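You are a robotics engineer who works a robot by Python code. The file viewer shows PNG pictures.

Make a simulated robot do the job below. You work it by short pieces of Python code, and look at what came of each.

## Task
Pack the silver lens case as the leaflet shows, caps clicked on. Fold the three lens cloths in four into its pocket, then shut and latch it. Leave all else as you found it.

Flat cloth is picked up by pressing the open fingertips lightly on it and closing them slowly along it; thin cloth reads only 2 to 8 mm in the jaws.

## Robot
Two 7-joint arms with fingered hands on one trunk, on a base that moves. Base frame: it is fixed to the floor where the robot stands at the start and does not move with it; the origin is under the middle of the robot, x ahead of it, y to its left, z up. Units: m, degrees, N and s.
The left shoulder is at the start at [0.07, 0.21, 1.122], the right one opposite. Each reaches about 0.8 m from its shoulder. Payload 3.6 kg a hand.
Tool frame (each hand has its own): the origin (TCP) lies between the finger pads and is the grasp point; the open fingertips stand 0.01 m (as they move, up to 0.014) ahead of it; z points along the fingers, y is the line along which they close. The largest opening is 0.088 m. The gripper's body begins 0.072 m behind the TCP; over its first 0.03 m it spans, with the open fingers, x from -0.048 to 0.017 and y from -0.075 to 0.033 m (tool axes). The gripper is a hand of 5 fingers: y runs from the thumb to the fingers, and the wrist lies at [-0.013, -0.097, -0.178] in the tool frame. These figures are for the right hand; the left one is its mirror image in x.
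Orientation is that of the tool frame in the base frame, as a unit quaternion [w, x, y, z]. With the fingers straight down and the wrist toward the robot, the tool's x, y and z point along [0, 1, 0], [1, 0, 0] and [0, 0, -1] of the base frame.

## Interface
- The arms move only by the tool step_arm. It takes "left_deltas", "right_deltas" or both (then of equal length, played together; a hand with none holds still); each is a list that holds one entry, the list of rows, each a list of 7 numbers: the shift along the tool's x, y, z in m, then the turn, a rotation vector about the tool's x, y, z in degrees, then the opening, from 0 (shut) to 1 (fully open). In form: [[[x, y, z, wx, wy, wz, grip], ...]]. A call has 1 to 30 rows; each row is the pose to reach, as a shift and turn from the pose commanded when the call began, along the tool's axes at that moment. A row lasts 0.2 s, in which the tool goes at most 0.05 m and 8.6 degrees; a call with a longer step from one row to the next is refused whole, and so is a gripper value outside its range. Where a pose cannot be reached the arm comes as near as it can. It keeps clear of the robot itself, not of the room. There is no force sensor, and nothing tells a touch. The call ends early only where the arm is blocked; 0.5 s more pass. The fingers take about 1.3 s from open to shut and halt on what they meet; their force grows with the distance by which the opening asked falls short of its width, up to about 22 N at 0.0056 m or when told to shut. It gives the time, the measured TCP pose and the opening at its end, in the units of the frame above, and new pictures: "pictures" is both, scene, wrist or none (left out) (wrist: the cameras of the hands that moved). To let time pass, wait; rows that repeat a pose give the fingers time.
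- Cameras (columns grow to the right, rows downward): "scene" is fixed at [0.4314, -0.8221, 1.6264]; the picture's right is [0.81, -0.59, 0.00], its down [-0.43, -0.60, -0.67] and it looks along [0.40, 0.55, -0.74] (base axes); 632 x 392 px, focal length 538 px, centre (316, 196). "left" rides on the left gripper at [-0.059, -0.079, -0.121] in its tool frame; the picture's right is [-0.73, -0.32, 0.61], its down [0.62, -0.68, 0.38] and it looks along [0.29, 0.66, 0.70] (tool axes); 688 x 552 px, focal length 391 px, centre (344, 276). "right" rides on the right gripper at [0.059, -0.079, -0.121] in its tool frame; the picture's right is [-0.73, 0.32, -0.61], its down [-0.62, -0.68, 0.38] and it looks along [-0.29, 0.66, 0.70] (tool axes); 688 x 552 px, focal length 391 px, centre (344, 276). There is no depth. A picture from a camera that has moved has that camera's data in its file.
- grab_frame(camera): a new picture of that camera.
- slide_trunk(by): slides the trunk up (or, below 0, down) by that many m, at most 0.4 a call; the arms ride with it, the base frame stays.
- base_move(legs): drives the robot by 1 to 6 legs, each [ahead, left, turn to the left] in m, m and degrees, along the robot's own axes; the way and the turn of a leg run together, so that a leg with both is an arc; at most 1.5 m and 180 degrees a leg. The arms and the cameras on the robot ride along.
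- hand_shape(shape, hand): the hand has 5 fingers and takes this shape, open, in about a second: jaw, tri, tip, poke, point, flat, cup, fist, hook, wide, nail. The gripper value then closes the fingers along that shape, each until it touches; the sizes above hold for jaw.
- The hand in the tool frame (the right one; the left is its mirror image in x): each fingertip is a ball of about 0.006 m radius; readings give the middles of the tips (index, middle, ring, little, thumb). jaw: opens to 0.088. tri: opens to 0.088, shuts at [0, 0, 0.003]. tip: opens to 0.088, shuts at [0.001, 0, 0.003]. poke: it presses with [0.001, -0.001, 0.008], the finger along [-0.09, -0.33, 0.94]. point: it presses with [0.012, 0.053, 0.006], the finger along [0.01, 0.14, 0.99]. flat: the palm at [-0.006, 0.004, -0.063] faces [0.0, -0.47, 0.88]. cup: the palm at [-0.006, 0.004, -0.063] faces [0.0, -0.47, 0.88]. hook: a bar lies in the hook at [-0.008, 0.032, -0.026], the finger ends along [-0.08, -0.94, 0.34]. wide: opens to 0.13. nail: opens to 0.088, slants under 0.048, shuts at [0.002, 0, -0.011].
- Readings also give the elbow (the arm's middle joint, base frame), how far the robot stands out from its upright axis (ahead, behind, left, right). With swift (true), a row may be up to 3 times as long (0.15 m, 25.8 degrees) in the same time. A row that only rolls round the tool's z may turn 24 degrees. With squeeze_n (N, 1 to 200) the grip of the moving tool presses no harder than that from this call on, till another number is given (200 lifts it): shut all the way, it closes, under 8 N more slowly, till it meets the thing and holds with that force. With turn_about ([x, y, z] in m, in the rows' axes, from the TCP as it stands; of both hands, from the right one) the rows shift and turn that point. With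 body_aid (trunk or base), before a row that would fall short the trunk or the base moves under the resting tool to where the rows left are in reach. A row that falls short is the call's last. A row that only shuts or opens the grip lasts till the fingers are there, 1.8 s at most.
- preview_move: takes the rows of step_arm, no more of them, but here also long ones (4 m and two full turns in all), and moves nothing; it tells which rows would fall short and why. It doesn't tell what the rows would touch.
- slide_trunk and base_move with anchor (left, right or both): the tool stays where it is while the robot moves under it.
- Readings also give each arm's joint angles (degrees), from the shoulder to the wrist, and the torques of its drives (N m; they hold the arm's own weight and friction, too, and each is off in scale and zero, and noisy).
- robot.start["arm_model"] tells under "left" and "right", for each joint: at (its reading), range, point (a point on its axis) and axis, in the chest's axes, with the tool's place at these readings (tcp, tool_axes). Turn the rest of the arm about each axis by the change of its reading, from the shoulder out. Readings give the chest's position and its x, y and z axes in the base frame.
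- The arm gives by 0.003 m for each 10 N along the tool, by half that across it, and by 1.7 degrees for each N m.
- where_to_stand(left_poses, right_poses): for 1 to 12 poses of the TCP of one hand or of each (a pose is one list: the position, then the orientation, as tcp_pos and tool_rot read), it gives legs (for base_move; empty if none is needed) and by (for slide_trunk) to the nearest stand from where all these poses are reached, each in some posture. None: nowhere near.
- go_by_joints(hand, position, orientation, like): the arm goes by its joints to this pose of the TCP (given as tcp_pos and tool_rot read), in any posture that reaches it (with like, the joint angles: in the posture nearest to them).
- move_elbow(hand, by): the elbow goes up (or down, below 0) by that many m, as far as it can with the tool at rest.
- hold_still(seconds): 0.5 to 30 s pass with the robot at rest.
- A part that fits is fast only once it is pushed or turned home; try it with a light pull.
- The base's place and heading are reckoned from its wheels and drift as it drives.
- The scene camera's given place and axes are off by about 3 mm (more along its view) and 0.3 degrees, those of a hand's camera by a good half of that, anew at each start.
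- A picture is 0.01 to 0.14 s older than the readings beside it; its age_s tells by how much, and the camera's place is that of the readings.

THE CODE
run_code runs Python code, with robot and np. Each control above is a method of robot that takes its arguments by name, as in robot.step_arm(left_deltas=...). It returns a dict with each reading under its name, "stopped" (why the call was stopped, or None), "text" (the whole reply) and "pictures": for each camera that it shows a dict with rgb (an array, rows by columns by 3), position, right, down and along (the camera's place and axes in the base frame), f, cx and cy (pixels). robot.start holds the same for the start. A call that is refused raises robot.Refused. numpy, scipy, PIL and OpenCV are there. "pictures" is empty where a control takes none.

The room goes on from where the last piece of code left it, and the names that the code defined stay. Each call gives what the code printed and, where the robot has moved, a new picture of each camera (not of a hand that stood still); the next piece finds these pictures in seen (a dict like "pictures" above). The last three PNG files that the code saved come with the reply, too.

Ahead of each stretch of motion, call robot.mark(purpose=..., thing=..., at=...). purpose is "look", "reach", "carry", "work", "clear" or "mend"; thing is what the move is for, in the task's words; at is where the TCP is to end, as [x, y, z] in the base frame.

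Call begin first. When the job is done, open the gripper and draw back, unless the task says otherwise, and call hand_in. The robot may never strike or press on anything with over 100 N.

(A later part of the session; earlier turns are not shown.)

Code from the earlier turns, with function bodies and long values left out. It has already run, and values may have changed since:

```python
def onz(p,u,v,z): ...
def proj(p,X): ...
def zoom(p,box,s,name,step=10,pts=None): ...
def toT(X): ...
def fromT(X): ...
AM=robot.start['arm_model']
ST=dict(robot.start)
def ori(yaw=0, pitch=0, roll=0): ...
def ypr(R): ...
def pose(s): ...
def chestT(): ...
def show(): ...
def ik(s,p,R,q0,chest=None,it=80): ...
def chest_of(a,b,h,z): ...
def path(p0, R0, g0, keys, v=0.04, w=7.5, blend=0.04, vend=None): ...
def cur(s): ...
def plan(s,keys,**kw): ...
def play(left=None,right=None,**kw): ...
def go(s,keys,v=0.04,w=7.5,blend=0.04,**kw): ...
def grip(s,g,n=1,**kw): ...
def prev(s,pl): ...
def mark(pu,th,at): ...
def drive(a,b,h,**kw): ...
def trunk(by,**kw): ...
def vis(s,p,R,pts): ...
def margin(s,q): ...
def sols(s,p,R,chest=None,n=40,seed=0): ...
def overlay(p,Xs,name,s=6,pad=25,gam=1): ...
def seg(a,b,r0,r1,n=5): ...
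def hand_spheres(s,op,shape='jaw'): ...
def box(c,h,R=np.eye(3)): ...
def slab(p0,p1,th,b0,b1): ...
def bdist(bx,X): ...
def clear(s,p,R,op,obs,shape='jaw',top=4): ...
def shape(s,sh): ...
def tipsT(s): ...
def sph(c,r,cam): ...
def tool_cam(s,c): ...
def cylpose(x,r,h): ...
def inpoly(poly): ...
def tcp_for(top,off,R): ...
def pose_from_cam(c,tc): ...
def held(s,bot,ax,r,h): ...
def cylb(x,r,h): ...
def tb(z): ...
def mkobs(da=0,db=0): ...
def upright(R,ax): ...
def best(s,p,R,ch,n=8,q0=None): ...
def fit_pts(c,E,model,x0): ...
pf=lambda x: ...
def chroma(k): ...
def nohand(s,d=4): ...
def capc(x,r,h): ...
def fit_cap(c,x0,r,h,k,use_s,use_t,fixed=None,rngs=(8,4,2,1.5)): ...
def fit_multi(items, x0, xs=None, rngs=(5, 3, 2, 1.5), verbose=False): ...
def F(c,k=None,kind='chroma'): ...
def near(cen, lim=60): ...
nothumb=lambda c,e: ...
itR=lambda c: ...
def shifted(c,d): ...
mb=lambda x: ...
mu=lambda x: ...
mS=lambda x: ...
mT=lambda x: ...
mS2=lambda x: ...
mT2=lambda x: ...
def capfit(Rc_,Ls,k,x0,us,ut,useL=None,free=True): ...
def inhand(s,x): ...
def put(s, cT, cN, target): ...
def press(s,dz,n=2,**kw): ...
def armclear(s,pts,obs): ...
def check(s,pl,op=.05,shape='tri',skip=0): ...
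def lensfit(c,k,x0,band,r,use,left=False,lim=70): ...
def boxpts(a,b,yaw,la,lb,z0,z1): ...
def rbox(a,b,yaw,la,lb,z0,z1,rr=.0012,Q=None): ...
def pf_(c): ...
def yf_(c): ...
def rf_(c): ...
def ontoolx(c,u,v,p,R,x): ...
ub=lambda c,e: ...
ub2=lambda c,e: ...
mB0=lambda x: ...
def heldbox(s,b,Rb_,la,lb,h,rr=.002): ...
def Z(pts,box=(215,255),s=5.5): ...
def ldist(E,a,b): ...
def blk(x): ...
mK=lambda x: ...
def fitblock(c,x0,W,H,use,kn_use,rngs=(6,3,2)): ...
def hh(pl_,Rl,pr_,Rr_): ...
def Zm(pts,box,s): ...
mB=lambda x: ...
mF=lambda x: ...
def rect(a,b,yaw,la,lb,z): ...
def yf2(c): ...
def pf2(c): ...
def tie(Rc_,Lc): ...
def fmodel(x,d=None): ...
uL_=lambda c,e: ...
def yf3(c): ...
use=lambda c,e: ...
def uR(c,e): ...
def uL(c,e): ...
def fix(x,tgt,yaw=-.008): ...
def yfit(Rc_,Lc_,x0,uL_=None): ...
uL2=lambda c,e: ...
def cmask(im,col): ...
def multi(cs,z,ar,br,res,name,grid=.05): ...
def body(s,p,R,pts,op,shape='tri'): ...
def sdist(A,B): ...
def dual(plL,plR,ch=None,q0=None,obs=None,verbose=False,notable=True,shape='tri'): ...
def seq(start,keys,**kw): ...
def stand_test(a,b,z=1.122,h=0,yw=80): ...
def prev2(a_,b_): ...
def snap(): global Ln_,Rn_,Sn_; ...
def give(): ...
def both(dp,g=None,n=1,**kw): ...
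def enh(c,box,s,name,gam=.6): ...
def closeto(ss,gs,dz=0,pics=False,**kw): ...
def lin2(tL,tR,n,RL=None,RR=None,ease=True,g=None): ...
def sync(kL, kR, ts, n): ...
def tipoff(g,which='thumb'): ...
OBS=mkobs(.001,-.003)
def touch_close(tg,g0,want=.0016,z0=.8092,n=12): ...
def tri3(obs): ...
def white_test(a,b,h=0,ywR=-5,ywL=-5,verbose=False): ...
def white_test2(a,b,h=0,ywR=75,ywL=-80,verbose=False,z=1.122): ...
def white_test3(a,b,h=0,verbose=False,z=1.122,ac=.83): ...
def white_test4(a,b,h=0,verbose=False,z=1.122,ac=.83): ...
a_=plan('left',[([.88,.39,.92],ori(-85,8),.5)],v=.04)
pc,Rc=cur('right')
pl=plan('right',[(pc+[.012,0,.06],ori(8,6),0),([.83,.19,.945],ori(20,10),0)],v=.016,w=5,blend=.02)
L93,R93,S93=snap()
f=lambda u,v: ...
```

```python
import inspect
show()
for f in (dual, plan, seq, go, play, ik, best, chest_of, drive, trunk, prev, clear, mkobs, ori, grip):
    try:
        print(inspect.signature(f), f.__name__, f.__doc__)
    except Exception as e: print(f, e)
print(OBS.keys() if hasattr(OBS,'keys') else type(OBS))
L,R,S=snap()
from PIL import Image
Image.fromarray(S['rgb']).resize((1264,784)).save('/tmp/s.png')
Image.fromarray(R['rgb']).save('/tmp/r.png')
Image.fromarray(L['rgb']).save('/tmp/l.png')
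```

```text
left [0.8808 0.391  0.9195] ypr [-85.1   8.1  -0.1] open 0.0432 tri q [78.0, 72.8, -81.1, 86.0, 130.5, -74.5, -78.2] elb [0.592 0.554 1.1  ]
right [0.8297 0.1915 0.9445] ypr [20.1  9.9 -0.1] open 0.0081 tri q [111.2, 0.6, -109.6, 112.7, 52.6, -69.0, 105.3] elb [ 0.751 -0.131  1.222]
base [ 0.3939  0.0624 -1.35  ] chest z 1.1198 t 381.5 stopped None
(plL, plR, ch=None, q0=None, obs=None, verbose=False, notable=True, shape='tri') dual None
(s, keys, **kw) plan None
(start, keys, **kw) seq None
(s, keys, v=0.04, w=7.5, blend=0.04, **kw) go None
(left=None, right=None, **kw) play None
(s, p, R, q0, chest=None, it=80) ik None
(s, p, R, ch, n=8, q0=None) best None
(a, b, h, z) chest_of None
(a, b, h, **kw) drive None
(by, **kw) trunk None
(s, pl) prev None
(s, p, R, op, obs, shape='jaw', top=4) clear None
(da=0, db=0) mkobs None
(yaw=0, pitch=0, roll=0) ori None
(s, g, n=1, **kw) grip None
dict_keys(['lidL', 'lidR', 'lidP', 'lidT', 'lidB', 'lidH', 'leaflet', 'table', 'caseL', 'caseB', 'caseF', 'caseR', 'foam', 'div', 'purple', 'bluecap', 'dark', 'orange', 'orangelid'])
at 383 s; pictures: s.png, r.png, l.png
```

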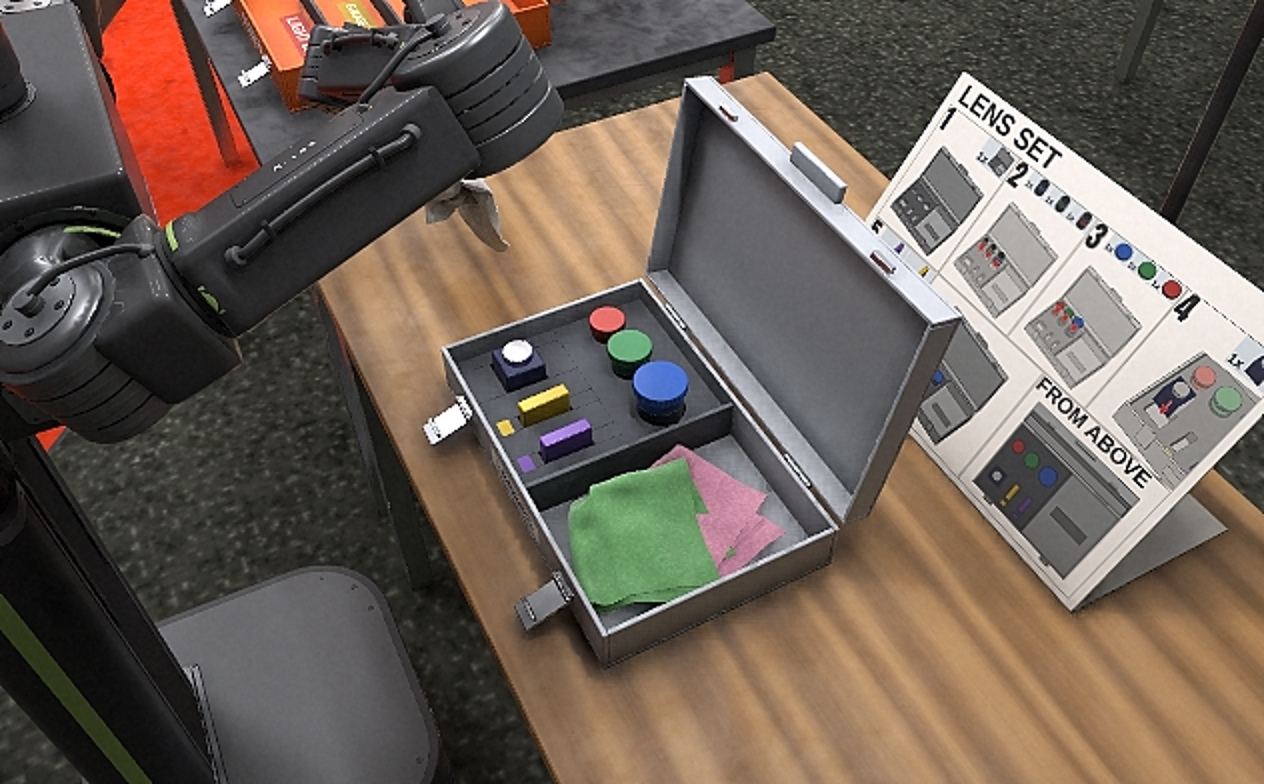

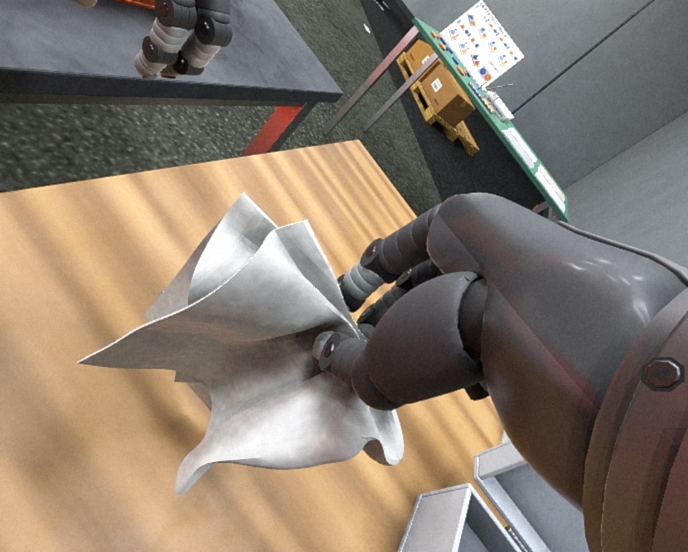

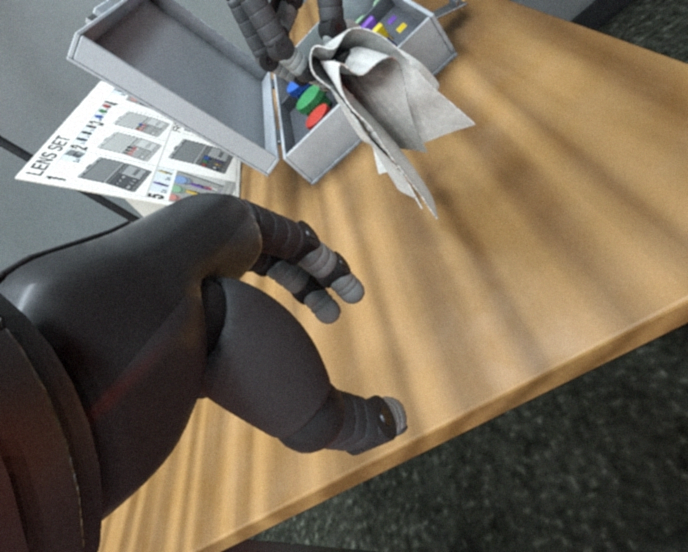

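```python
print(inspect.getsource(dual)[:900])
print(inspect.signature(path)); 
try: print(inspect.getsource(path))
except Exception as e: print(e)
print(chestT(), chest_of(0.3939,0.0624,-1.35,1.1198))
print(ori(0,20,0).round(2), ori(0,0,20).round(2))
print(np.array(AM['right']['range']), np.array(AM['left']['range']))
```

```text
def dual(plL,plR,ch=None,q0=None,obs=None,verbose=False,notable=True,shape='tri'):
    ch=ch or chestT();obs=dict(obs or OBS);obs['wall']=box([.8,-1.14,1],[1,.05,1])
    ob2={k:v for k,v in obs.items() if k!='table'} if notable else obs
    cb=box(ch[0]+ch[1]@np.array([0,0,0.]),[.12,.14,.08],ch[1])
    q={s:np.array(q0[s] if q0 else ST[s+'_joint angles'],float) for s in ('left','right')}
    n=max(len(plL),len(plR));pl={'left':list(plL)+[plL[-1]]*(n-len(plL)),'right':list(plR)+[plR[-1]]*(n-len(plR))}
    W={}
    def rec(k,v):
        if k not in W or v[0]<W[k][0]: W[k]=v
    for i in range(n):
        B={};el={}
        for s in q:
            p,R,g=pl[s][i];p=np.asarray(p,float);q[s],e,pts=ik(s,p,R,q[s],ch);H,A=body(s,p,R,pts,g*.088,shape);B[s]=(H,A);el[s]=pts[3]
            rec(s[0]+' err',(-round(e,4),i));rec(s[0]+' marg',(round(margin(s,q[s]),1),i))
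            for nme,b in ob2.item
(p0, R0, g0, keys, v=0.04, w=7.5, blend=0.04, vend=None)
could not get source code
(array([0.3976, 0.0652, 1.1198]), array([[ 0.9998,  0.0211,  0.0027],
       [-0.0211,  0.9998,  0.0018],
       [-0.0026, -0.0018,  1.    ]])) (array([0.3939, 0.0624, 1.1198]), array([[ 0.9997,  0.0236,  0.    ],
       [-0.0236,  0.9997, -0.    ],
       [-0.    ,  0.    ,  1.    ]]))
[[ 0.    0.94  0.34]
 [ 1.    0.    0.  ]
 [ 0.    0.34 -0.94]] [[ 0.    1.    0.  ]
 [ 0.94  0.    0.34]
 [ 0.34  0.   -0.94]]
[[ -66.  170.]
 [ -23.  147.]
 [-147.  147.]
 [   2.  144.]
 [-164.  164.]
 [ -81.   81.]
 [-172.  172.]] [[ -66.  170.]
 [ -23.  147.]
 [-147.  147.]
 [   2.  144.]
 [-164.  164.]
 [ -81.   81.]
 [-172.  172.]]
at 383 s; pictures: none, as the robot has not moved
```

```python
HG=np.array([0.9605,0.856])
def lidpt(th,r=0.241,off=0.013,b=-0.17):
    t=np.radians(th);u=np.array([-np.cos(t),np.sin(t)]);n=np.array([np.sin(t),np.cos(t)]);x=HG+r*u+off*n
    return np.array([x[0],b,x[1]])
def runq(s,pl,ch,q0):
    q=np.array(q0,float);E=0;M=99;im=0
    for i,(p,R,g) in enumerate(pl):
        q,e,pt=ik(s,np.array(p),R,q,ch);E=max(E,e);m=margin(s,q)
        if m<M: M=m;im=i
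    return round(E,4),round(M,1),im,q,pt[3]
B0=np.array([0.3939,0.0624,-1.35]);qR=np.array(ST['right_joint angles']);qL=np.array(ST['left_joint angles'])
pR,RR=pose('right');pL,RL=pose('left')
def ride(p,R,a,b,h,dz):
    c0=chest_of(*B0,1.1198);c1=chest_of(a,b,h,1.1198+dz)
    return c1[0]+c1[1]@c0[1].T@(p-c0[0]),c1[1]@c0[1].T@R
for a in (0.26,0.30,0.33):
  for b in (-0.05,-0.17,-0.3):
    for dz in (0.05,0.12):
        ch=chest_of(a,b,0,1.1198+dz);p,R=ride(pR,RR,a,b,0,dz)
        keys=[((0.755,-0.275,0.985),ori(0,10,0),0),((0.765,-0.275,0.945),ori(0,10,0),0),((0.825,-0.275,0.90),ori(0,10,0),0),((0.895,-0.275,0.865),ori(0,10,0),0)]
        pl=seq((p,R,0),keys,v=0.03,w=7)
        r=runq('right',pl,ch,qR)
        k2=[((0.90,-0.25,0.95),ori(0,10,0),.3),((0.93,-0.2,1.14),ori(0,15,0),.5),(lidpt(100)+[0,0,.04],ori(0,20,0),.5),(lidpt(100),ori(0,20,0),.5)]
        pl2=seq(pl[-1],k2,v=0.03,w=7)+[(lidpt(t),ori(0,20+(100-t)*.35,0),.2) for t in np.arange(95,-1,-5)]
        r2=runq('right',pl2,ch,r[3])
        print(a,b,dz,'lay',r[:3],r[3].round(0),'lid',r2[:3],len(pl2),r2[3].round(0),r2[4].round(2))
```

```text
0.26 -0.05 0.05 lay (0.0, 11.2, 9) [  99.   39. -132.   89.   35.  -35.   94.] lid (0.0181, 1.0, 27) 36 [ 20.  44. -73. 121. -63. -73.  97.] [ 0.42 -0.45  0.95]
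0.26 -0.05 0.12 lay (0.0, 8.5, 13) [  90.   34. -134.   81.   23.  -31.  106.] lid (0.0052, 1.0, 26) 36 [ 29.  41. -91. 106. -65. -80. 112.] [ 0.45 -0.44  1.02]
0.26 -0.17 0.05 lay (0.0, 11.2, 4) [  96.   24. -128.   87.   38.  -46.  100.] lid (0.0965, 1.0, 25) 36 [ 118.  -22. -146.  117.   42.  -80.  161.] [ 0.58 -0.25  1.28]
0.26 -0.17 0.12 lay (0.0, 11.3, 4) [  88.   19. -131.   78.   30.  -41.  108.] lid (0.0878, 1.0, 26) 36 [ 24.  20. -85.  96. -67. -80. 101.] [ 0.45 -0.46  0.97]
0.26 -0.3 0.05 lay (0.0, 6.1, 4) [  92.    4. -124.   73.   46.  -52.   99.] lid (0.0846, 1.0, 12) 36 [ 102.  -22. -143.   98.   25.  -80.  150.] [ 0.6  -0.38  1.21]
0.26 -0.3 0.12 lay (0.0, 7.7, 4) [  84.   -0. -128.   63.   41.  -47.  104.] lid (0.0849, 1.0, 12) 36 [  83.  -22. -146.   81.   15.  -80.  144.] [ 0.6  -0.38  1.18]
0.3 -0.05 0.05 lay (0.0, 4.3, 11) [ 101.   44. -133.  100.   28.  -40.   99.] lid (0.0319, 1.0, 25) 36 [  2.  42. -61. 125. -71. -67.  92.] [ 0.39 -0.44  0.93]
0.3 -0.05 0.12 lay (0.0, 5.0, 13) [  92.   39. -136.   92.   17.  -37.  112.] lid (0.0201, 1.0, 25) 36 [ 15.  42. -80. 111. -74. -77. 108.] [ 0.44 -0.44  1.  ]
0.3 -0.17 0.05 lay (0.0002, 7.6, 8) [  98.   27. -129.   98.   33.  -51.  106.] lid (0.1041, 1.0, 24) 36 [ 122.  -22. -146.  126.   40.  -80.  171.] [ 0.62 -0.25  1.3 ]
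0.3 -0.17 0.12 lay (0.0, 7.7, 6) [  90.   22. -133.   90.   25.  -48.  114.] lid (0.1265, 1.0, 23) 36 [ 107.  -22. -146.  113.   42.  -80.  158.] [ 0.64 -0.25  1.3 ]
0.3 -0.3 0.05 lay (0.0, 1.9, 4) [  95.    6. -125.   85.   43.  -57.  107.] lid (0.1013, 1.0, 14) 36 [ 106.  -22. -141.  106.   27.  -80.  151.] [ 0.64 -0.38  1.23]
0.3 -0.3 0.12 lay (0.0, 2.5, 4) [  87.    2. -129.   76.   37.  -53.  112.] lid (0.1036, 1.0, 25) 36 [  87.  -22. -146.   90.   17.  -80.  148.] [ 0.64 -0.38  1.2 ]
0.33 -0.05 0.05 lay (0.0089, 1.0, 9) [  99.   49. -131.  108.   25.  -45.   99.] lid (0.0475, 1.0, 24) 36 [  7.  46. -72. 128. -73. -75.  95.] [ 0.44 -0.46  0.94]
0.33 -0.05 0.12 lay (0.0, 1.8, 13) [  93.   41. -138.   99.   13.  -42.  115.] lid (0.0188, 1.0, 24) 36 [ -0.  40. -67. 113. -82. -69. 106.] [ 0.41 -0.44  0.99]
0.33 -0.17 0.05 lay (0.0002, 3.0, 8) [  99.   28. -130.  105.   30.  -56.  110.] lid (0.1107, 1.0, 23) 36 [ 122.  -22. -146.  129.   39.  -80.  171.] [ 0.65 -0.25  1.3 ]
0.33 -0.17 0.12 lay (0.0, 3.4, 8) [  91.   23. -135.   97.   22.  -53.  119.] lid (0.1319, 1.0, 22) 36 [ 109.  -22. -146.  117.   41.  -80.  161.] [ 0.67 -0.25  1.31]
0.33 -0.3 0.05 lay (0.0002, 1.0, 3) [  99.    5. -129.   92.   42.  -59.  115.] lid (0.1135, 1.0, 23) 36 [ 108.  -22. -139.  110.   29.  -80.  152.] [ 0.67 -0.38  1.24]
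0.33 -0.3 0.12 lay (0.0, 1.0, 4) [  90.    1. -134.   84.   36.  -56.  121.] lid (0.117, 1.0, 25) 36 [  90.  -22. -146.   96.   18.  -80.  149.] [ 0.68 -0.38  1.21]
at 383 s; pictures: none, as the robot has not moved
```

```python
import time
t0=time.time()
def arcpl(p0,p1,roll,yaw=0,step=10,g=.2,b=-0.17):
    return [(lidpt(t,b=b),ori(yaw,p0+(100-t)*(p1-p0)/100,roll),g) for t in np.arange(100,-1,-step)]
def bestarc(s,pl,ch,n=6):
    S_=sols(s,pl[0][0],pl[0][1],ch,n=n);out=[]
    for m,q,el in S_[:3]:
        r=runq(s,pl,ch,q);out.append((r[1]-1000*r[0],r,q))
    return max(out,key=lambda x:x[0]) if out else None
res=[]
for s,bs,rolls in (('right',(-0.05,),(0,25)),('left',(-0.05,-0.17),(0,-25))):
  for a in (0.22,0.27):
    for b in bs:
      for dz in (0.05,0.15):
        ch=chest_of(a,b,0,1.1198+dz)
        for roll in rolls:
            r=bestarc(s,arcpl(15,55,roll),ch)
            if r: print(s,a,b,dz,roll,r[1][:3],r[2],r[1][3].round(0),r[1][4].round(2))
            else: print(s,a,b,dz,roll,None)
print(time.time()-t0)
```

```text
right 0.22 -0.05 0.05 0 (0.0001, 2.7, 5) [ 88.   2. -48.  24.  34. -55.  20.] [ 20.  41. -67. 115. -60. -66.  96.] [ 0.38 -0.44  0.94]
right 0.22 -0.05 0.05 25 (0.0002, 17.9, 7) [ 88.  11. -60.  26.  76. -45.  13.] [  9.  46. -50. 112. -77. -33. 128.] [ 0.34 -0.46  0.95]
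right 0.22 -0.05 0.15 0 (0.0002, 12.6, 3) [ 74.  -1. -26.  28.  11. -50.  18.] [ -10.   11.  -25.   94. -107.  -28.  114.] [ 0.26 -0.3   0.97]
right 0.22 -0.05 0.15 25 (0.0001, 22.8, 2) [ 73.   2.  -9.  25.  35. -45.  -2.] [ -7.  21. -24.  90.  27.  19.   4.] [ 0.28 -0.36  0.98]
right 0.27 -0.05 0.05 0 (0.0042, 1.0, 5) [ 89.  20. -74.  60.  48. -62.  43.] [ 12.  43. -66. 122. -66. -69.  94.] [ 0.4  -0.45  0.93]
right 0.27 -0.05 0.05 25 (0.0001, 8.1, 7) [ 76.  23. -49.  61.  57. -55.  33.] [-16.  33. -25. 119. -87. -16. 122.] [ 0.29 -0.41  0.91]
right 0.27 -0.05 0.15 0 (0.0001, 6.8, 4) [ 66.  13. -45.  61.  21. -63.  33.] [  2.  33. -59. 101. -83. -59. 111.] [ 0.36 -0.41  1.  ]
right 0.27 -0.05 0.15 25 (0.0002, 20.1, 6) [ 86.  29. -94.  60.  76. -27.  46.] [ 22.  47. -84.  97. -89. -58. 148.] [ 0.43 -0.46  1.06]
left 0.22 -0.05 0.05 0 None
left 0.22 -0.05 0.05 -25 None
left 0.22 -0.05 0.15 0 None
left 0.22 -0.05 0.15 -25 None
left 0.22 -0.17 0.05 0 None
left 0.22 -0.17 0.05 -25 None
left 0.22 -0.17 0.15 0 None
left 0.22 -0.17 0.15 -25 None
left 0.27 -0.05 0.05 0 None
left 0.27 -0.05 0.05 -25 (0.0764, 1.0, 7) [  97.  -14. -100.   21.   87.  -37.   48.] [ 106.  -22. -146.  106.   14.  -80.  171.] [0.61 0.03 1.22]
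left 0.27 -0.05 0.15 0 None
left 0.27 -0.05 0.15 -25 (0.0001, 1.0, 7) [ 84. -14. -90.  20.  68. -30.  51.] [  43.    5. -114.   78.  -57.  -80.  134.] [0.54 0.16 1.04]
left 0.27 -0.17 0.05 0 (0.097, 1.0, 7) [ 110.   -4. -127.   43.  -90.   44. -123.] [ 119.  -22. -146.  118. -138.   80.  -18.] [ 0.59 -0.09  1.28]
left 0.27 -0.17 0.05 -25 (0.0001, 10.7, 7) [ 86.  12. -70.  54.  57. -49.  50.] [ 38.  35. -94. 114. -63. -68. 118.] [0.5  0.2  0.96]
left 0.27 -0.17 0.15 0 (0.073, 1.0, 4) [ 89.   1. -97.  45.  51. -51.  62.] [ 22.  18. -86.  90. -70. -80. 106.] [0.45 0.11 0.99]
left 0.27 -0.17 0.15 -25 (0.0001, 24.3, 4) [ 70.   9. -57.  53.  42. -45.  46.] [  9.  25. -65.  92. -94. -45. 132.] [0.39 0.15 0.99]
4.677508115768433
at 383 s; pictures: none, as the robot has not moved
```

```python
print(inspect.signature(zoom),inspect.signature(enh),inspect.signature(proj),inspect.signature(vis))
from PIL import Image, ImageDraw
cams={k:v for k,v in globals().items() if isinstance(v,dict) and 'rgb' in v}
print(len(cams))
def crop(c,P,half=0.045,size=400):
    u,v=np.ravel(proj(c,np.array(P)))[:2]
    d=np.linalg.norm(toT(np.array(c['position']))-np.array(P));h=half*c['f']/d
    H,W=c['rgb'].shape[:2]
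    if not(10<u<W-10 and 10<v<H-10): return None
    if (fromT(np.array(P))-np.array(c['position']))@np.array(c['along'])<0: return None
    return Image.fromarray(c['rgb']).transform((size,size),Image.EXTENT,(u-h,v-h,u+h,v+h),Image.BICUBIC),d
lst=[]
for k,c in cams.items():
    for nm,P in (('l',(0.708,-0.05,0.825)),('r',(0.708,-0.28,0.825))):
        try: r=crop(c,P)
        except Exception as e: r=None
        if r: lst.append((r[1],k,nm,r[0]))
lst.sort(key=lambda x:x[0]);print([(round(d,2),k,nm) for d,k,nm,_ in lst[:40]])
M=Image.new('RGB',(1600,1200))
for i,(d,k,nm,im) in enumerate(lst[:12]):
    ImageDraw.Draw(im).text((5,5),k+nm,fill=(255,0,0));M.paste(im,(400*(i%4),400*(i//4)))
M.save('/tmp/m1.png')
M=Image.new('RGB',(1600,1200))
for i,(d,k,nm,im) in enumerate(lst[12:24]):
    ImageDraw.Draw(im).text((5,5),k+nm,fill=(255,0,0));M.paste(im,(400*(i%4),400*(i//4)))
M.save('/tmp/m2.png')
```

```text
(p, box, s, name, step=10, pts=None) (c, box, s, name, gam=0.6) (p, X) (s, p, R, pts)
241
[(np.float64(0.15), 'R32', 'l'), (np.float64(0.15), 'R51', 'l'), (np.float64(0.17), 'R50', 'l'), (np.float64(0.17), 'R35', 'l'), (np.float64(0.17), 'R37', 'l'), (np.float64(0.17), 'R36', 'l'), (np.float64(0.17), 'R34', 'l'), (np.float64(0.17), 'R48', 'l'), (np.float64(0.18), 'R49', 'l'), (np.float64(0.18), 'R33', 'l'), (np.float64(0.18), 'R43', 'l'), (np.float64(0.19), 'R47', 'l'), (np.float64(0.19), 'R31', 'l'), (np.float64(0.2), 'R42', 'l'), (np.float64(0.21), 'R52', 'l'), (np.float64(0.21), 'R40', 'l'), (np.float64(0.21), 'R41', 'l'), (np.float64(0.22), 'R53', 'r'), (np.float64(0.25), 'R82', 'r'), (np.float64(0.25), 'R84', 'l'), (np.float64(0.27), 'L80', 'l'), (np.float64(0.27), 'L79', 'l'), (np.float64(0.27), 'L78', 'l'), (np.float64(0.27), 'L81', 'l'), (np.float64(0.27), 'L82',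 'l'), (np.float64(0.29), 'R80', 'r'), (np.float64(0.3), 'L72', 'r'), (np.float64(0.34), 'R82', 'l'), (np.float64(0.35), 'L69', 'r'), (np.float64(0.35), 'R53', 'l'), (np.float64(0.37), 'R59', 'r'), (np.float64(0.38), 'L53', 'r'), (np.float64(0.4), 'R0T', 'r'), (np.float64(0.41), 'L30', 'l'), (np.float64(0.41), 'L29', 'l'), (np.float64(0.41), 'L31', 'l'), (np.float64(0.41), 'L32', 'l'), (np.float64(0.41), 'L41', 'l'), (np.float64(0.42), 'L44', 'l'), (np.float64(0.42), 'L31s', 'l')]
at 383 s; pictures: m1.png, m2.png
```

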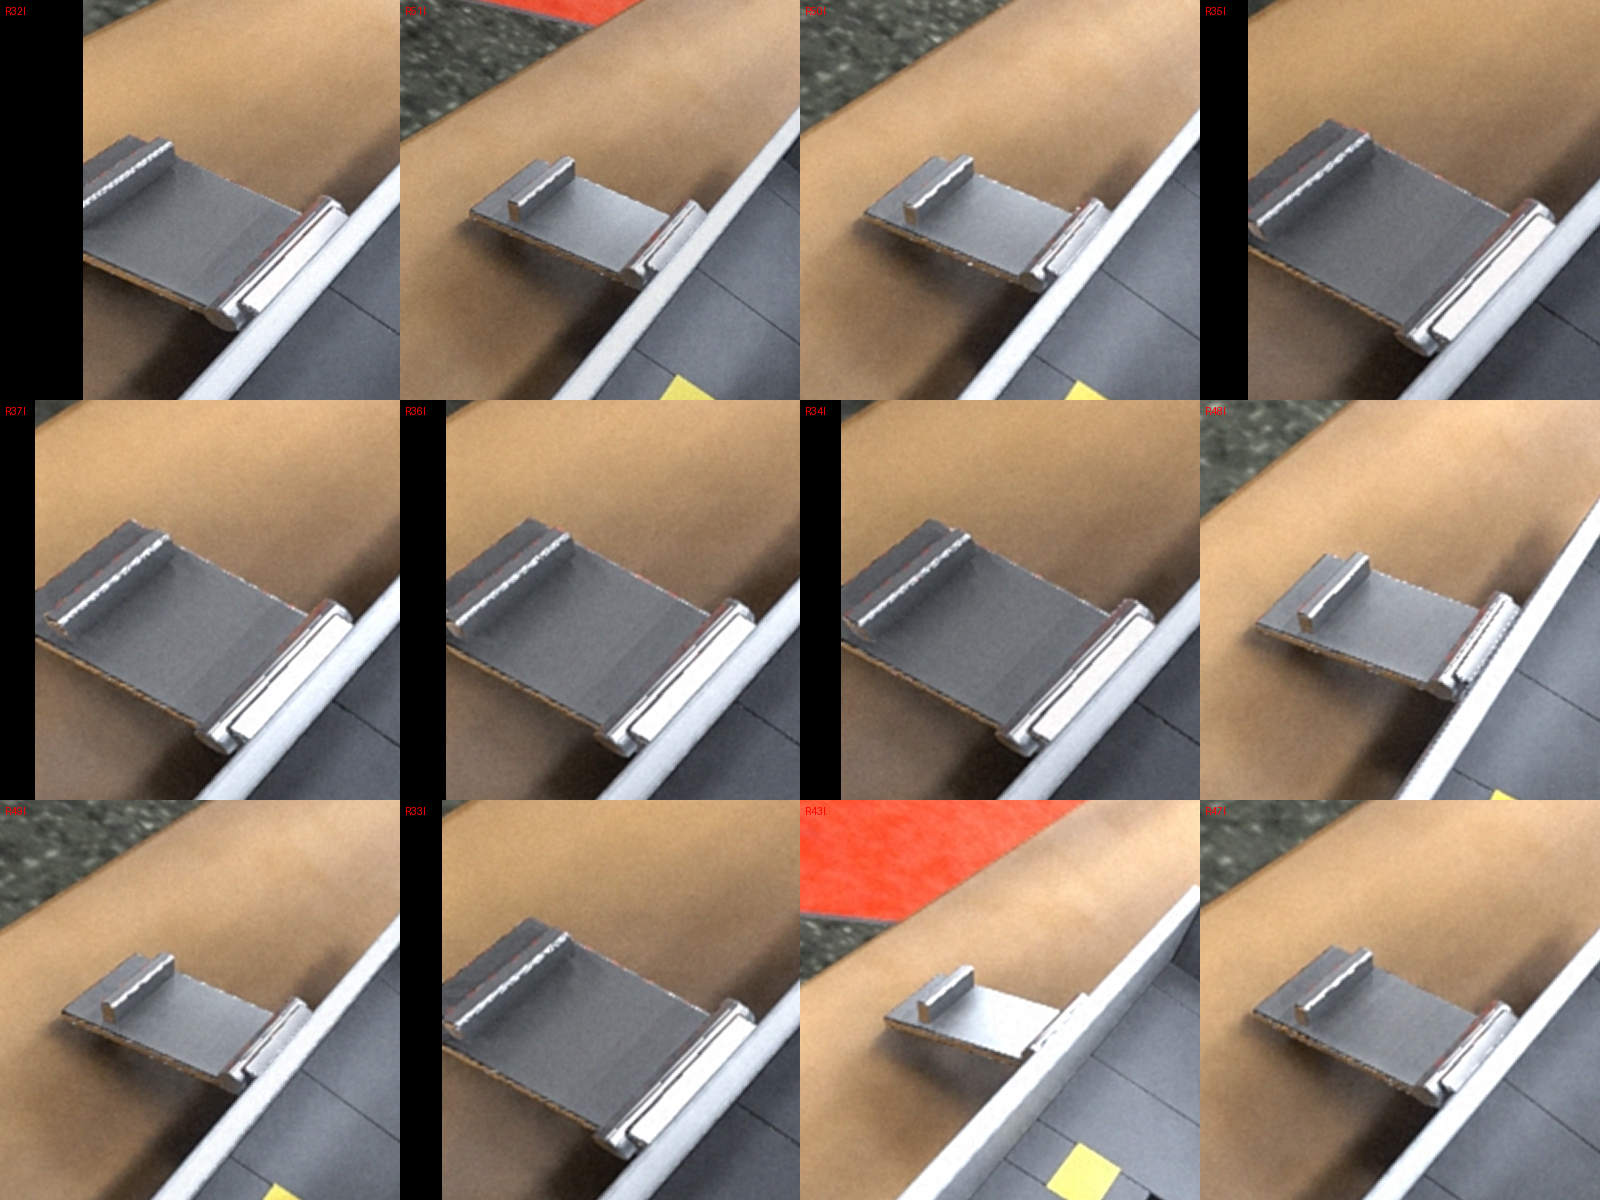

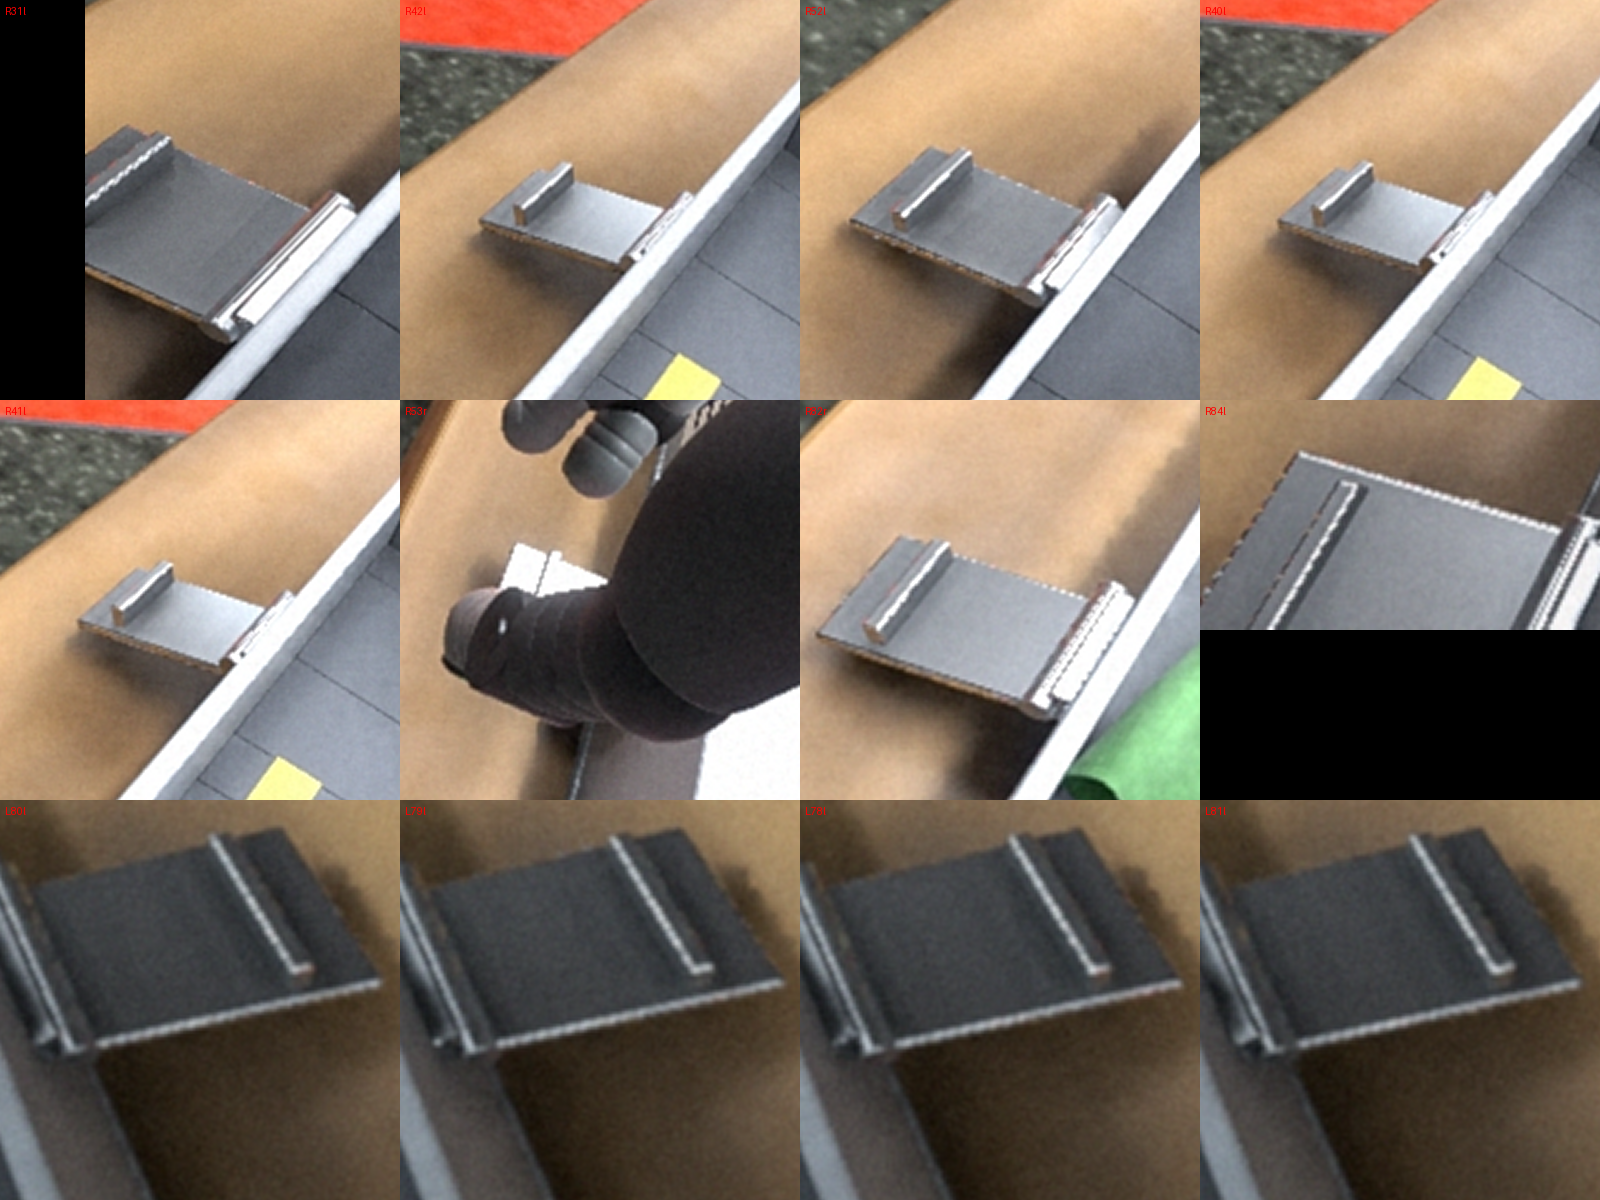

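```python
def uncrop(k,P,xy,half=0.045,size=400):
    c=cams[k];u,v=np.ravel(proj(c,np.array(P)))[:2];d=np.linalg.norm(toT(np.array(c['position']))-np.array(P));h=half*c['f']/d
    return (c,(u-h+xy[0]*2*h/size-.5,v-h+xy[1]*2*h/size-.5))
Pl=(0.708,-0.05,0.825);Pr=(0.708,-0.28,0.825)
print('tip bmin',tri3([uncrop('R48',Pl,(56,222)),uncrop('R43',Pl,(85,216)),uncrop('R52',Pl,(50,220)),uncrop('L78',Pl,(282,28)),uncrop('R51',Pl,(70,211))]))
print('tip bmax',tri3([uncrop('R48',Pl,(126,154)),uncrop('R43',Pl,(136,176)),uncrop('R52',Pl,(131,147)),uncrop('R35',Pl,(128,119)),uncrop('L78',Pl,(380,184)),uncrop('R84',Pl,(99,53))]))
print('pin bmin',tri3([uncrop('R48',Pl,(240,288)),uncrop('R52',Pl,(228,294)),uncrop('R35',Pl,(214,340)),uncrop('R51',Pl,(232,279)),uncrop('R31',Pl,(215,332)),uncrop('R32',Pl,(222,320))]))
print('hook top bmin',tri3([uncrop('R48',Pl,(104,213)),uncrop('R43',Pl,(124,205)),uncrop('R52',Pl,(99,210)),uncrop('R51',Pl,(114,203)),uncrop('R37',Pl,(52,216))]))
for z in (0.83,0.835,0.84): print(z,onz(*uncrop('L78',Pl,(68,248))[:1],*uncrop('L78',Pl,(68,248))[1],z))
c,(u,v)=uncrop('R82',Pr,(18,232));print('R latch tip bmin',onz(c,u,v,0.8195))
c,(u,v)=uncrop('R82',Pr,(100,136));print('R latch tip bmax',onz(c,u,v,0.8195))
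c,(u,v)=uncrop('R82',Pr,(238,310));print('R latch pin bmin',onz(c,u,v,0.837))
zoom(S,(195,185,305,325),7,'z1')
zoom(S,(335,30,490,170),6,'z2')
```

```text
tip bmin (array([ 0.6876, -0.0715,  0.8188]), [0.0008, 0.0011, 0.0008, 0.0021, 0.0009])
tip bmax (array([ 0.6866, -0.0423,  0.8156]), [0.0006, 0.0017, 0.0004, 0.0006, 0.0049, 0.0056])
pin bmin (array([ 0.7265, -0.0697,  0.8307]), [0.0001, 0.0006, 0.0002, 0.0004, 0.0002, 0.0004])
hook top bmin (array([ 0.694 , -0.065 ,  0.8225]), [0.0001, 0.0004, 0.0005, 0.0004, 0.0005])
0.83 [ 0.7276 -0.0484  0.83  ]
0.835 [ 0.7266 -0.0465  0.835 ]
0.84 [ 0.7255 -0.0447  0.84  ]
R latch tip bmin [ 0.6855 -0.3     0.8195]
R latch tip bmax [ 0.6856 -0.2744  0.8195]
R latch pin bmin [ 0.7252 -0.3028  0.837 ]
Traceback (most recent call last):
  File "code204", line 13, in <module>
    zoom(S,(195,185,305,325),7,'z1')
    ~~~~^^^^^^^^^^^^^^^^^^^^^^^^^^^^
  File "code2", line 36, in zoom
    im.save(name)
    ~~~~~~~^^^^^^
ValueError: unknown file extension:
at 383 s; pictures: none, as the robot has not moved
```

```python
print(np.array(ST['left_fingertips']),np.array(ST['right_fingertips']))
def thumbpose(P,R,g=1.0):
    return np.array(P)-R@np.array([0,-0.006-0.044*g,0.001])
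for a,b,dz in ((0.27,-0.06,0.14),(0.27,-0.06,0.08),(0.25,-0.06,0.12),(0.25,-0.02,0.12),(0.25,-0.10,0.12)):
    ch=chest_of(a,b,0,1.1198+dz);p,R=ride(pR,RR,a,b,0,dz)
    keys=[((0.745,-0.25,0.985),ori(0,10,0),0),((0.765,-0.272,0.95),ori(0,10,0),0),((0.825,-0.272,0.90),ori(0,10,0),0),((0.90,-0.272,0.865),ori(0,10,0),0)]
    pl=seq((p,R,0),keys,v=0.03,w=7)
    r=runq('right',pl,ch,qR)
    k2=[((0.90,-0.25,0.95),ori(0,10,5),.3),((0.93,-0.2,1.14),ori(0,15,20),.5),(lidpt(100)+[0,0,.04],ori(0,15,25),.5),(lidpt(100),ori(0,15,25),.5)]
    pl2=seq(pl[-1],k2,v=0.03,w=7)+arcpl(15,58,25,step=5)
    r2=runq('right',pl2,ch,r[3])
    Rl=ori(0,63,25)
    k3=[(thumbpose((0.67,-0.29,0.81),Rl),Rl,1),(thumbpose((0.69,-0.287,0.808),Rl),Rl,1),(thumbpose((0.716,-0.287,0.866),Rl),Rl,1),(thumbpose((0.67,-0.06,0.81),Rl),Rl,1),(thumbpose((0.69,-0.057,0.808),Rl),Rl,1),(thumbpose((0.716,-0.057,0.866),Rl),Rl,1)]
    pl3=seq(pl2[-1],k3,v=0.03,w=7);r3=runq('right',pl3,ch,r2[3])
    print(a,b,dz,'lay',r[:3],r[3].round(0),'\n  lid',r2[:3],len(pl2),r2[3].round(0),r2[4].round(2),'\n  latch',r3[:3],len(pl3),r3[3].round(0),r3[4].round(2))
```

```text
[[-0.0076  0.0279  0.0029]
 [ 0.0072  0.0279  0.0031]
 [ 0.0203 -0.0062 -0.0474]
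 [ 0.0317 -0.0067 -0.0524]
 [ 0.0002 -0.0287  0.0024]] [[ 0.0065  0.013   0.0029]
 [-0.011   0.0087  0.0019]
 [-0.0216 -0.0028 -0.0549]
 [-0.0306 -0.0052 -0.0591]
 [ 0.0024 -0.0014  0.0006]]
0.27 -0.06 0.14 lay (0.0, 7.7, 12) [  88.   31. -136.   80.   20.  -32.  112.] 
  lid (0.0002, 1.0, 11) 37 [  41.   44. -109.   97.  -80.  -73.  148.] [ 0.49 -0.46  1.07] 
  latch (0.0, 1.0, 4) 20 [  40.   29. -102.   96.  -75.  -73.  133.] [ 0.51 -0.39  1.04]
0.27 -0.06 0.08 lay (0.0, 9.5, 9) [  95.   36. -133.   88.   29.  -35.  101.] 
  lid (0.0002, 3.2, 36) 37 [  55.   48. -121.  111.  -71.  -78.  143.] [ 0.51 -0.48  1.06] 
  latch (0.0002, 1.0, 3) 20 [  47.   33. -104.  109.  -67.  -75.  125.] [ 0.53 -0.41  1.01]
0.25 -0.06 0.12 lay (0.0, 10.2, 12) [  90.   30. -135.   77.   27.  -30.  105.] 
  lid (0.0002, 2.5, 10) 37 [  43.   45. -108.  100.  -77.  -70.  147.] [ 0.47 -0.47  1.06] 
  latch (0.0, 3.7, 4) 20 [  44.   30. -102.   98.  -71.  -72.  132.] [ 0.51 -0.4   1.04]
0.25 -0.02 0.12 lay (0.0, 7.5, 14) [  90.   35. -135.   75.   25.  -25.  104.] 
  lid (0.0072, 1.0, 7) 37 [  58.   45. -128.   99.  108.   80.  -25.] [ 0.5  -0.43  1.1 ] 
  latch (0.0, 1.0, 0) 20 [  48.   35. -108.  100.  108.   74.  -43.] [ 0.51 -0.38  1.06]
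0.25 -0.1 0.12 lay (0.0, 11.9, 3) [  89.   26. -133.   76.   29.  -34.  106.] 
  lid (0.0002, 3.3, 36) 37 [  51.   37. -117.   99.  -69.  -78.  144.] [ 0.51 -0.47  1.07] 
  latch (0.0001, 1.0, 2) 20 [  46.   23. -105.   94.  -67.  -75.  130.] [ 0.52 -0.4   1.03]
at 383 s; pictures: none, as the robot has not moved
```

```python
mark('carry','white lens cloth',(0.90,-0.272,0.865))
trunk(0.10)
r=drive(0.255,-0.07,0)
show()
L90,R90,S90=snap()
```

```text
left [0.7334 0.2688 1.0185] ypr [-83.6   8.2  -0.2] open 0.0432 tri q [78.6, 72.9, -81.8, 86.0, 130.8, -74.4, -78.3] elb [0.439 0.423 1.2  ]
right [0.6878 0.0677 1.0442] ypr [21.5  9.7 -0.1] open 0.0081 tri q [111.5, 0.6, -109.7, 112.7, 52.8, -68.9, 105.3] elb [ 0.615 -0.256  1.323]
base [ 0.2525 -0.0766  0.15  ] chest z 1.2191 t 386.9 stopped None
at 388 s; pictures: scene, right, left
```

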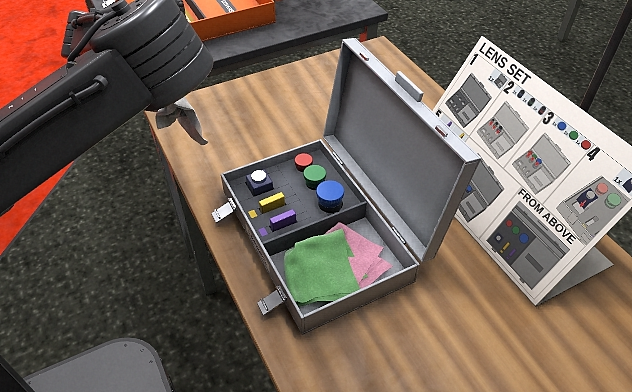

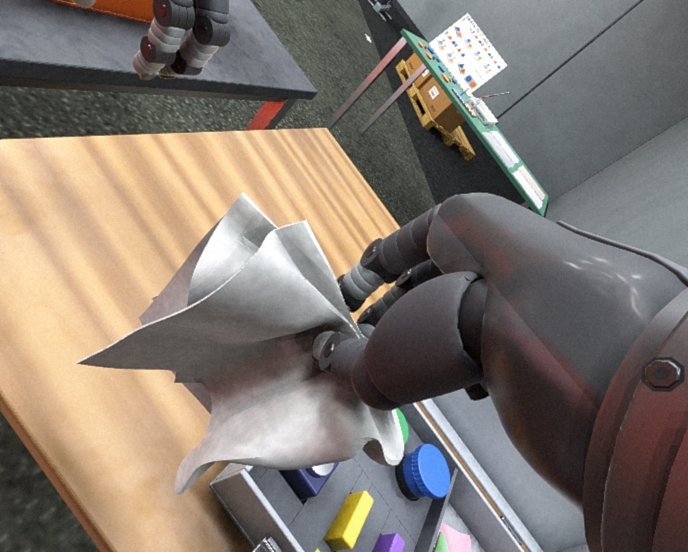

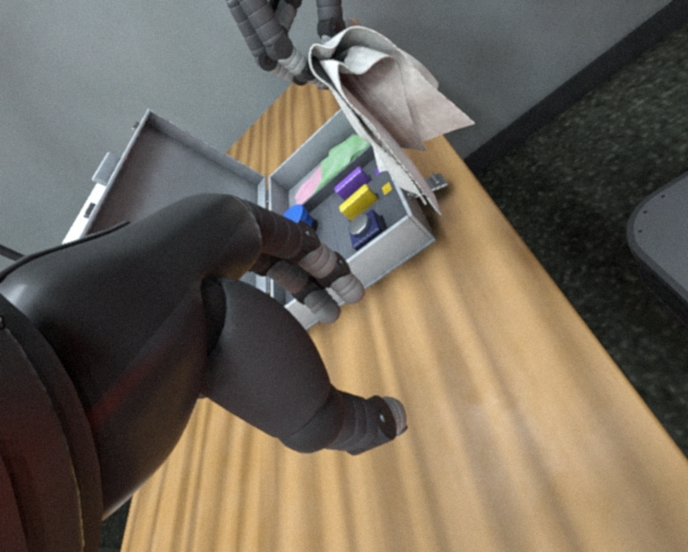

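```python
def ov(c,pts,box_=None,s=2,name='/tmp/o.png',lines=()):
    im=Image.fromarray(c['rgb']);H,W=c['rgb'].shape[:2];b=box_ or (0,0,W,H)
    im=im.crop(b).resize((int((b[2]-b[0])*s),int((b[3]-b[1])*s)),Image.BICUBIC);d=ImageDraw.Draw(im)
    def uv(P):
        u,v=np.ravel(proj(c,np.array(P,float)))[:2];return ((u+.5-b[0])*s,(v+.5-b[1])*s)
    for P in pts:
        x,y=uv(P);d.ellipse((x-3,y-3,x+3,y+3),outline=(255,0,0))
    for P,Q in lines: d.line(uv(P)+uv(Q),fill=(0,255,0))
    im.save(name)
CC=[(0.730,0.015,0.854),(0.959,0.015,0.854),(0.730,-0.355,0.854),(0.959,-0.355,0.854),(1.0015,-0.355,1.083),(1.0015,0.015,1.083),(1.011,-0.215,1.104),(1.011,-0.125,1.104),(0.687,-0.071,0.817),(0.687,-0.043,0.817),(0.687,-0.274,0.817),(0.687,-0.302,0.817)]
ov(L90,CC,(50,80,470,330),3,'/tmp/o1.png');ov(R90,CC,(190,380,560,552),3,'/tmp/o2.png');ov(S90,CC,(200,30,490,345),3,'/tmp/o3.png')
keys=[((0.725,-0.14,1.02),ori(7,10,0),0),((0.755,-0.272,0.975),ori(0,10,0),0)]
plA=plan('right',keys,v=0.03,w=6)
plB=seq(plA[-1],[((0.775,-0.272,0.945),ori(0,10,0),0),((0.83,-0.272,0.90),ori(0,10,0),0),((0.90,-0.272,0.865),ori(0,10,0),0)],v=0.015,w=6)
print(len(plA),len(plB));check('right',plA+plB,op=0.01)
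```

```text
14 14
every row is in reach | hand (0.0325, 'fingers', 'caseB') | arm (0.124, 'caseF') | margin 11.1 end q [  92.   33. -133.   83.   28.  -34.  103.] elbow [ 0.6  -0.42  1.21]
at 388 s; pictures: scene, o1.png, o2.png, o3.png
```

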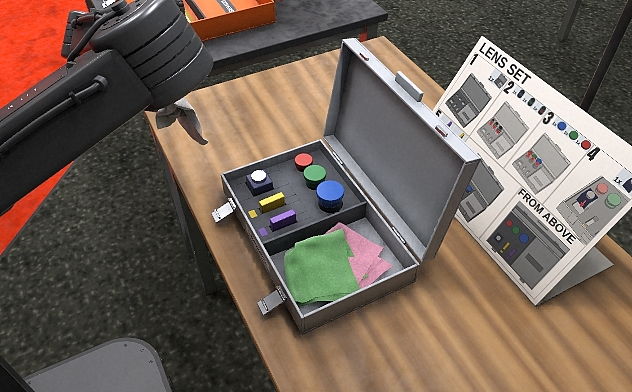

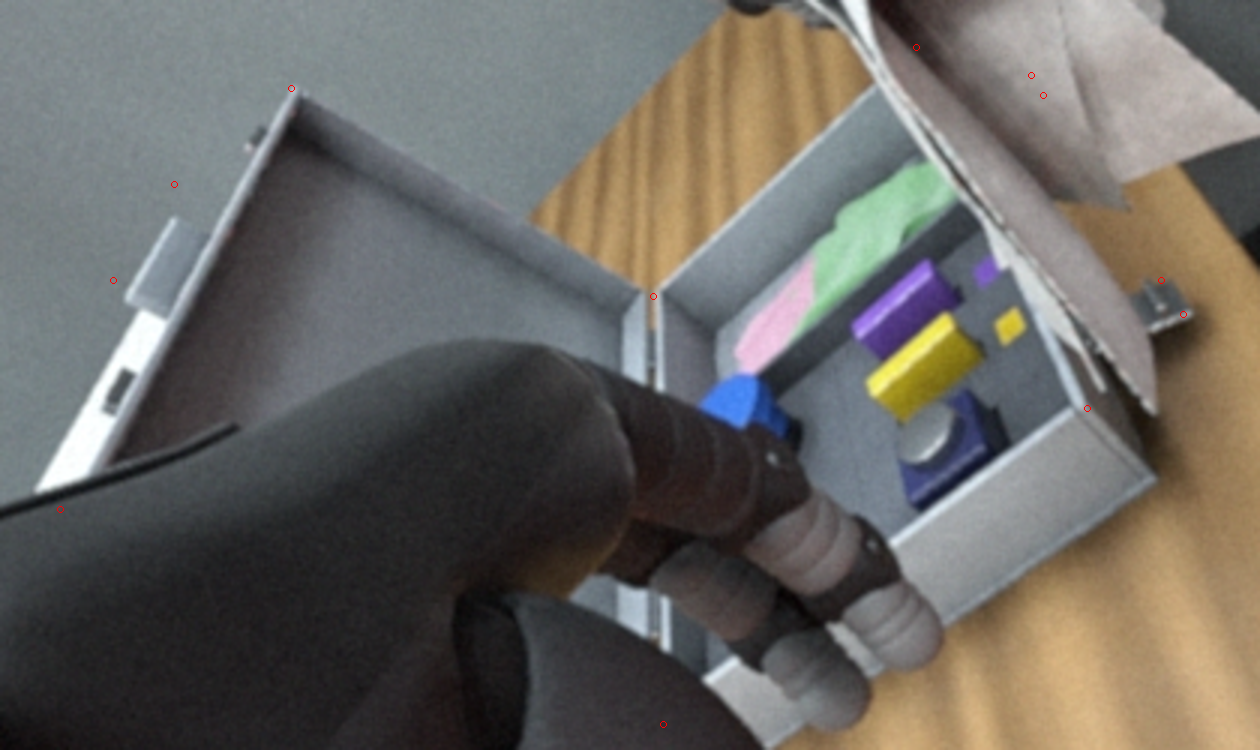

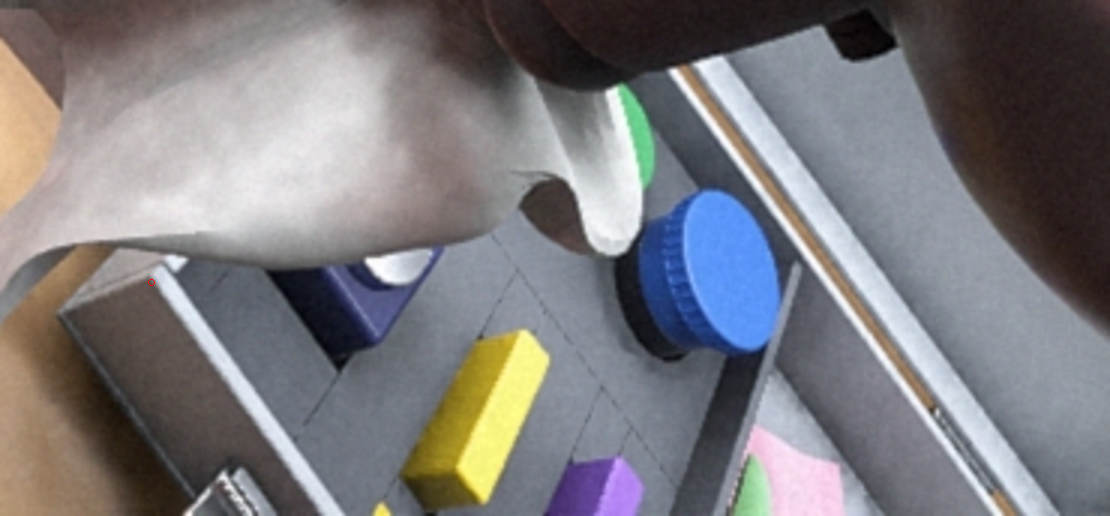

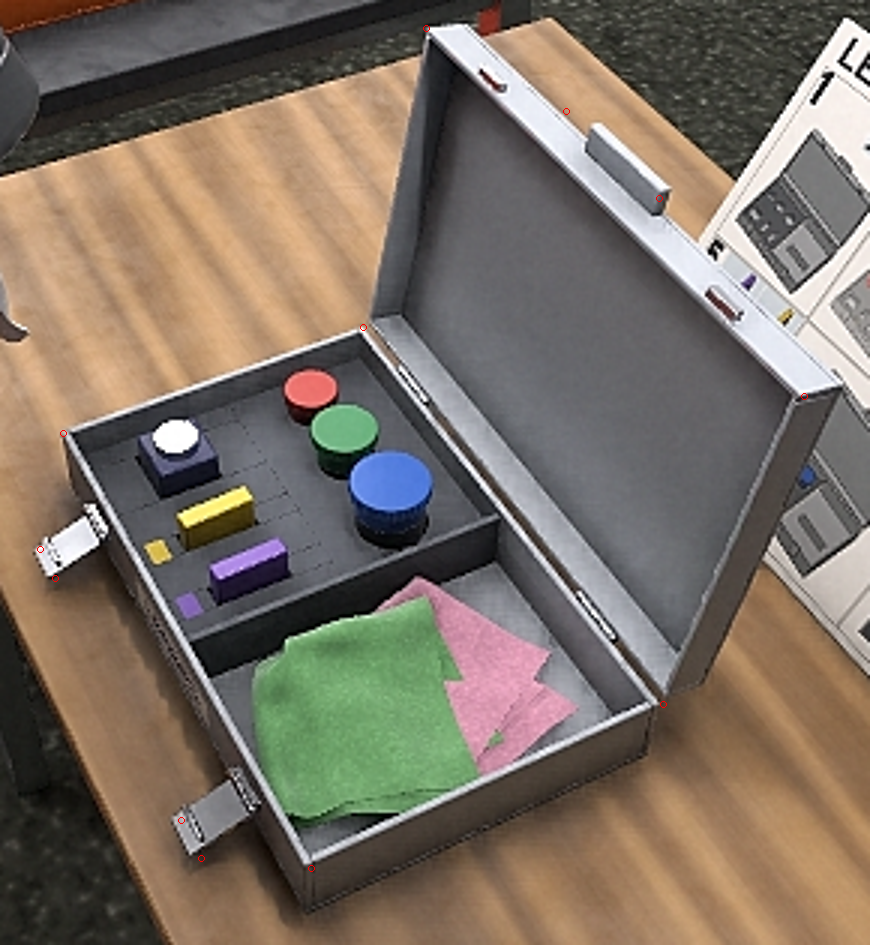

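```python
play(right=plA)
show()
L91,R91,S91=snap()
ov(S91,[],(180,100,470,350),4,'/tmp/o3.png')
```

```text
left [0.7328 0.2677 1.0192] ypr [-83.6   8.1  -0.1] open 0.0432 tri q [78.5, 72.9, -81.8, 85.9, 130.8, -74.5, -78.5] elb [0.439 0.423 1.2  ]
right [ 0.7544 -0.2733  0.9747] ypr [ 0.  10.   0.2] open 0.0081 tri q [103.7, 58.3, -124.1, 128.7, 29.3, -60.9, 93.9] elb [ 0.507 -0.53   1.247]
base [ 0.2526 -0.0764  0.15  ] chest z 1.2194 t 391.3 stopped None
at 392 s; pictures: scene, right, o3.png
```

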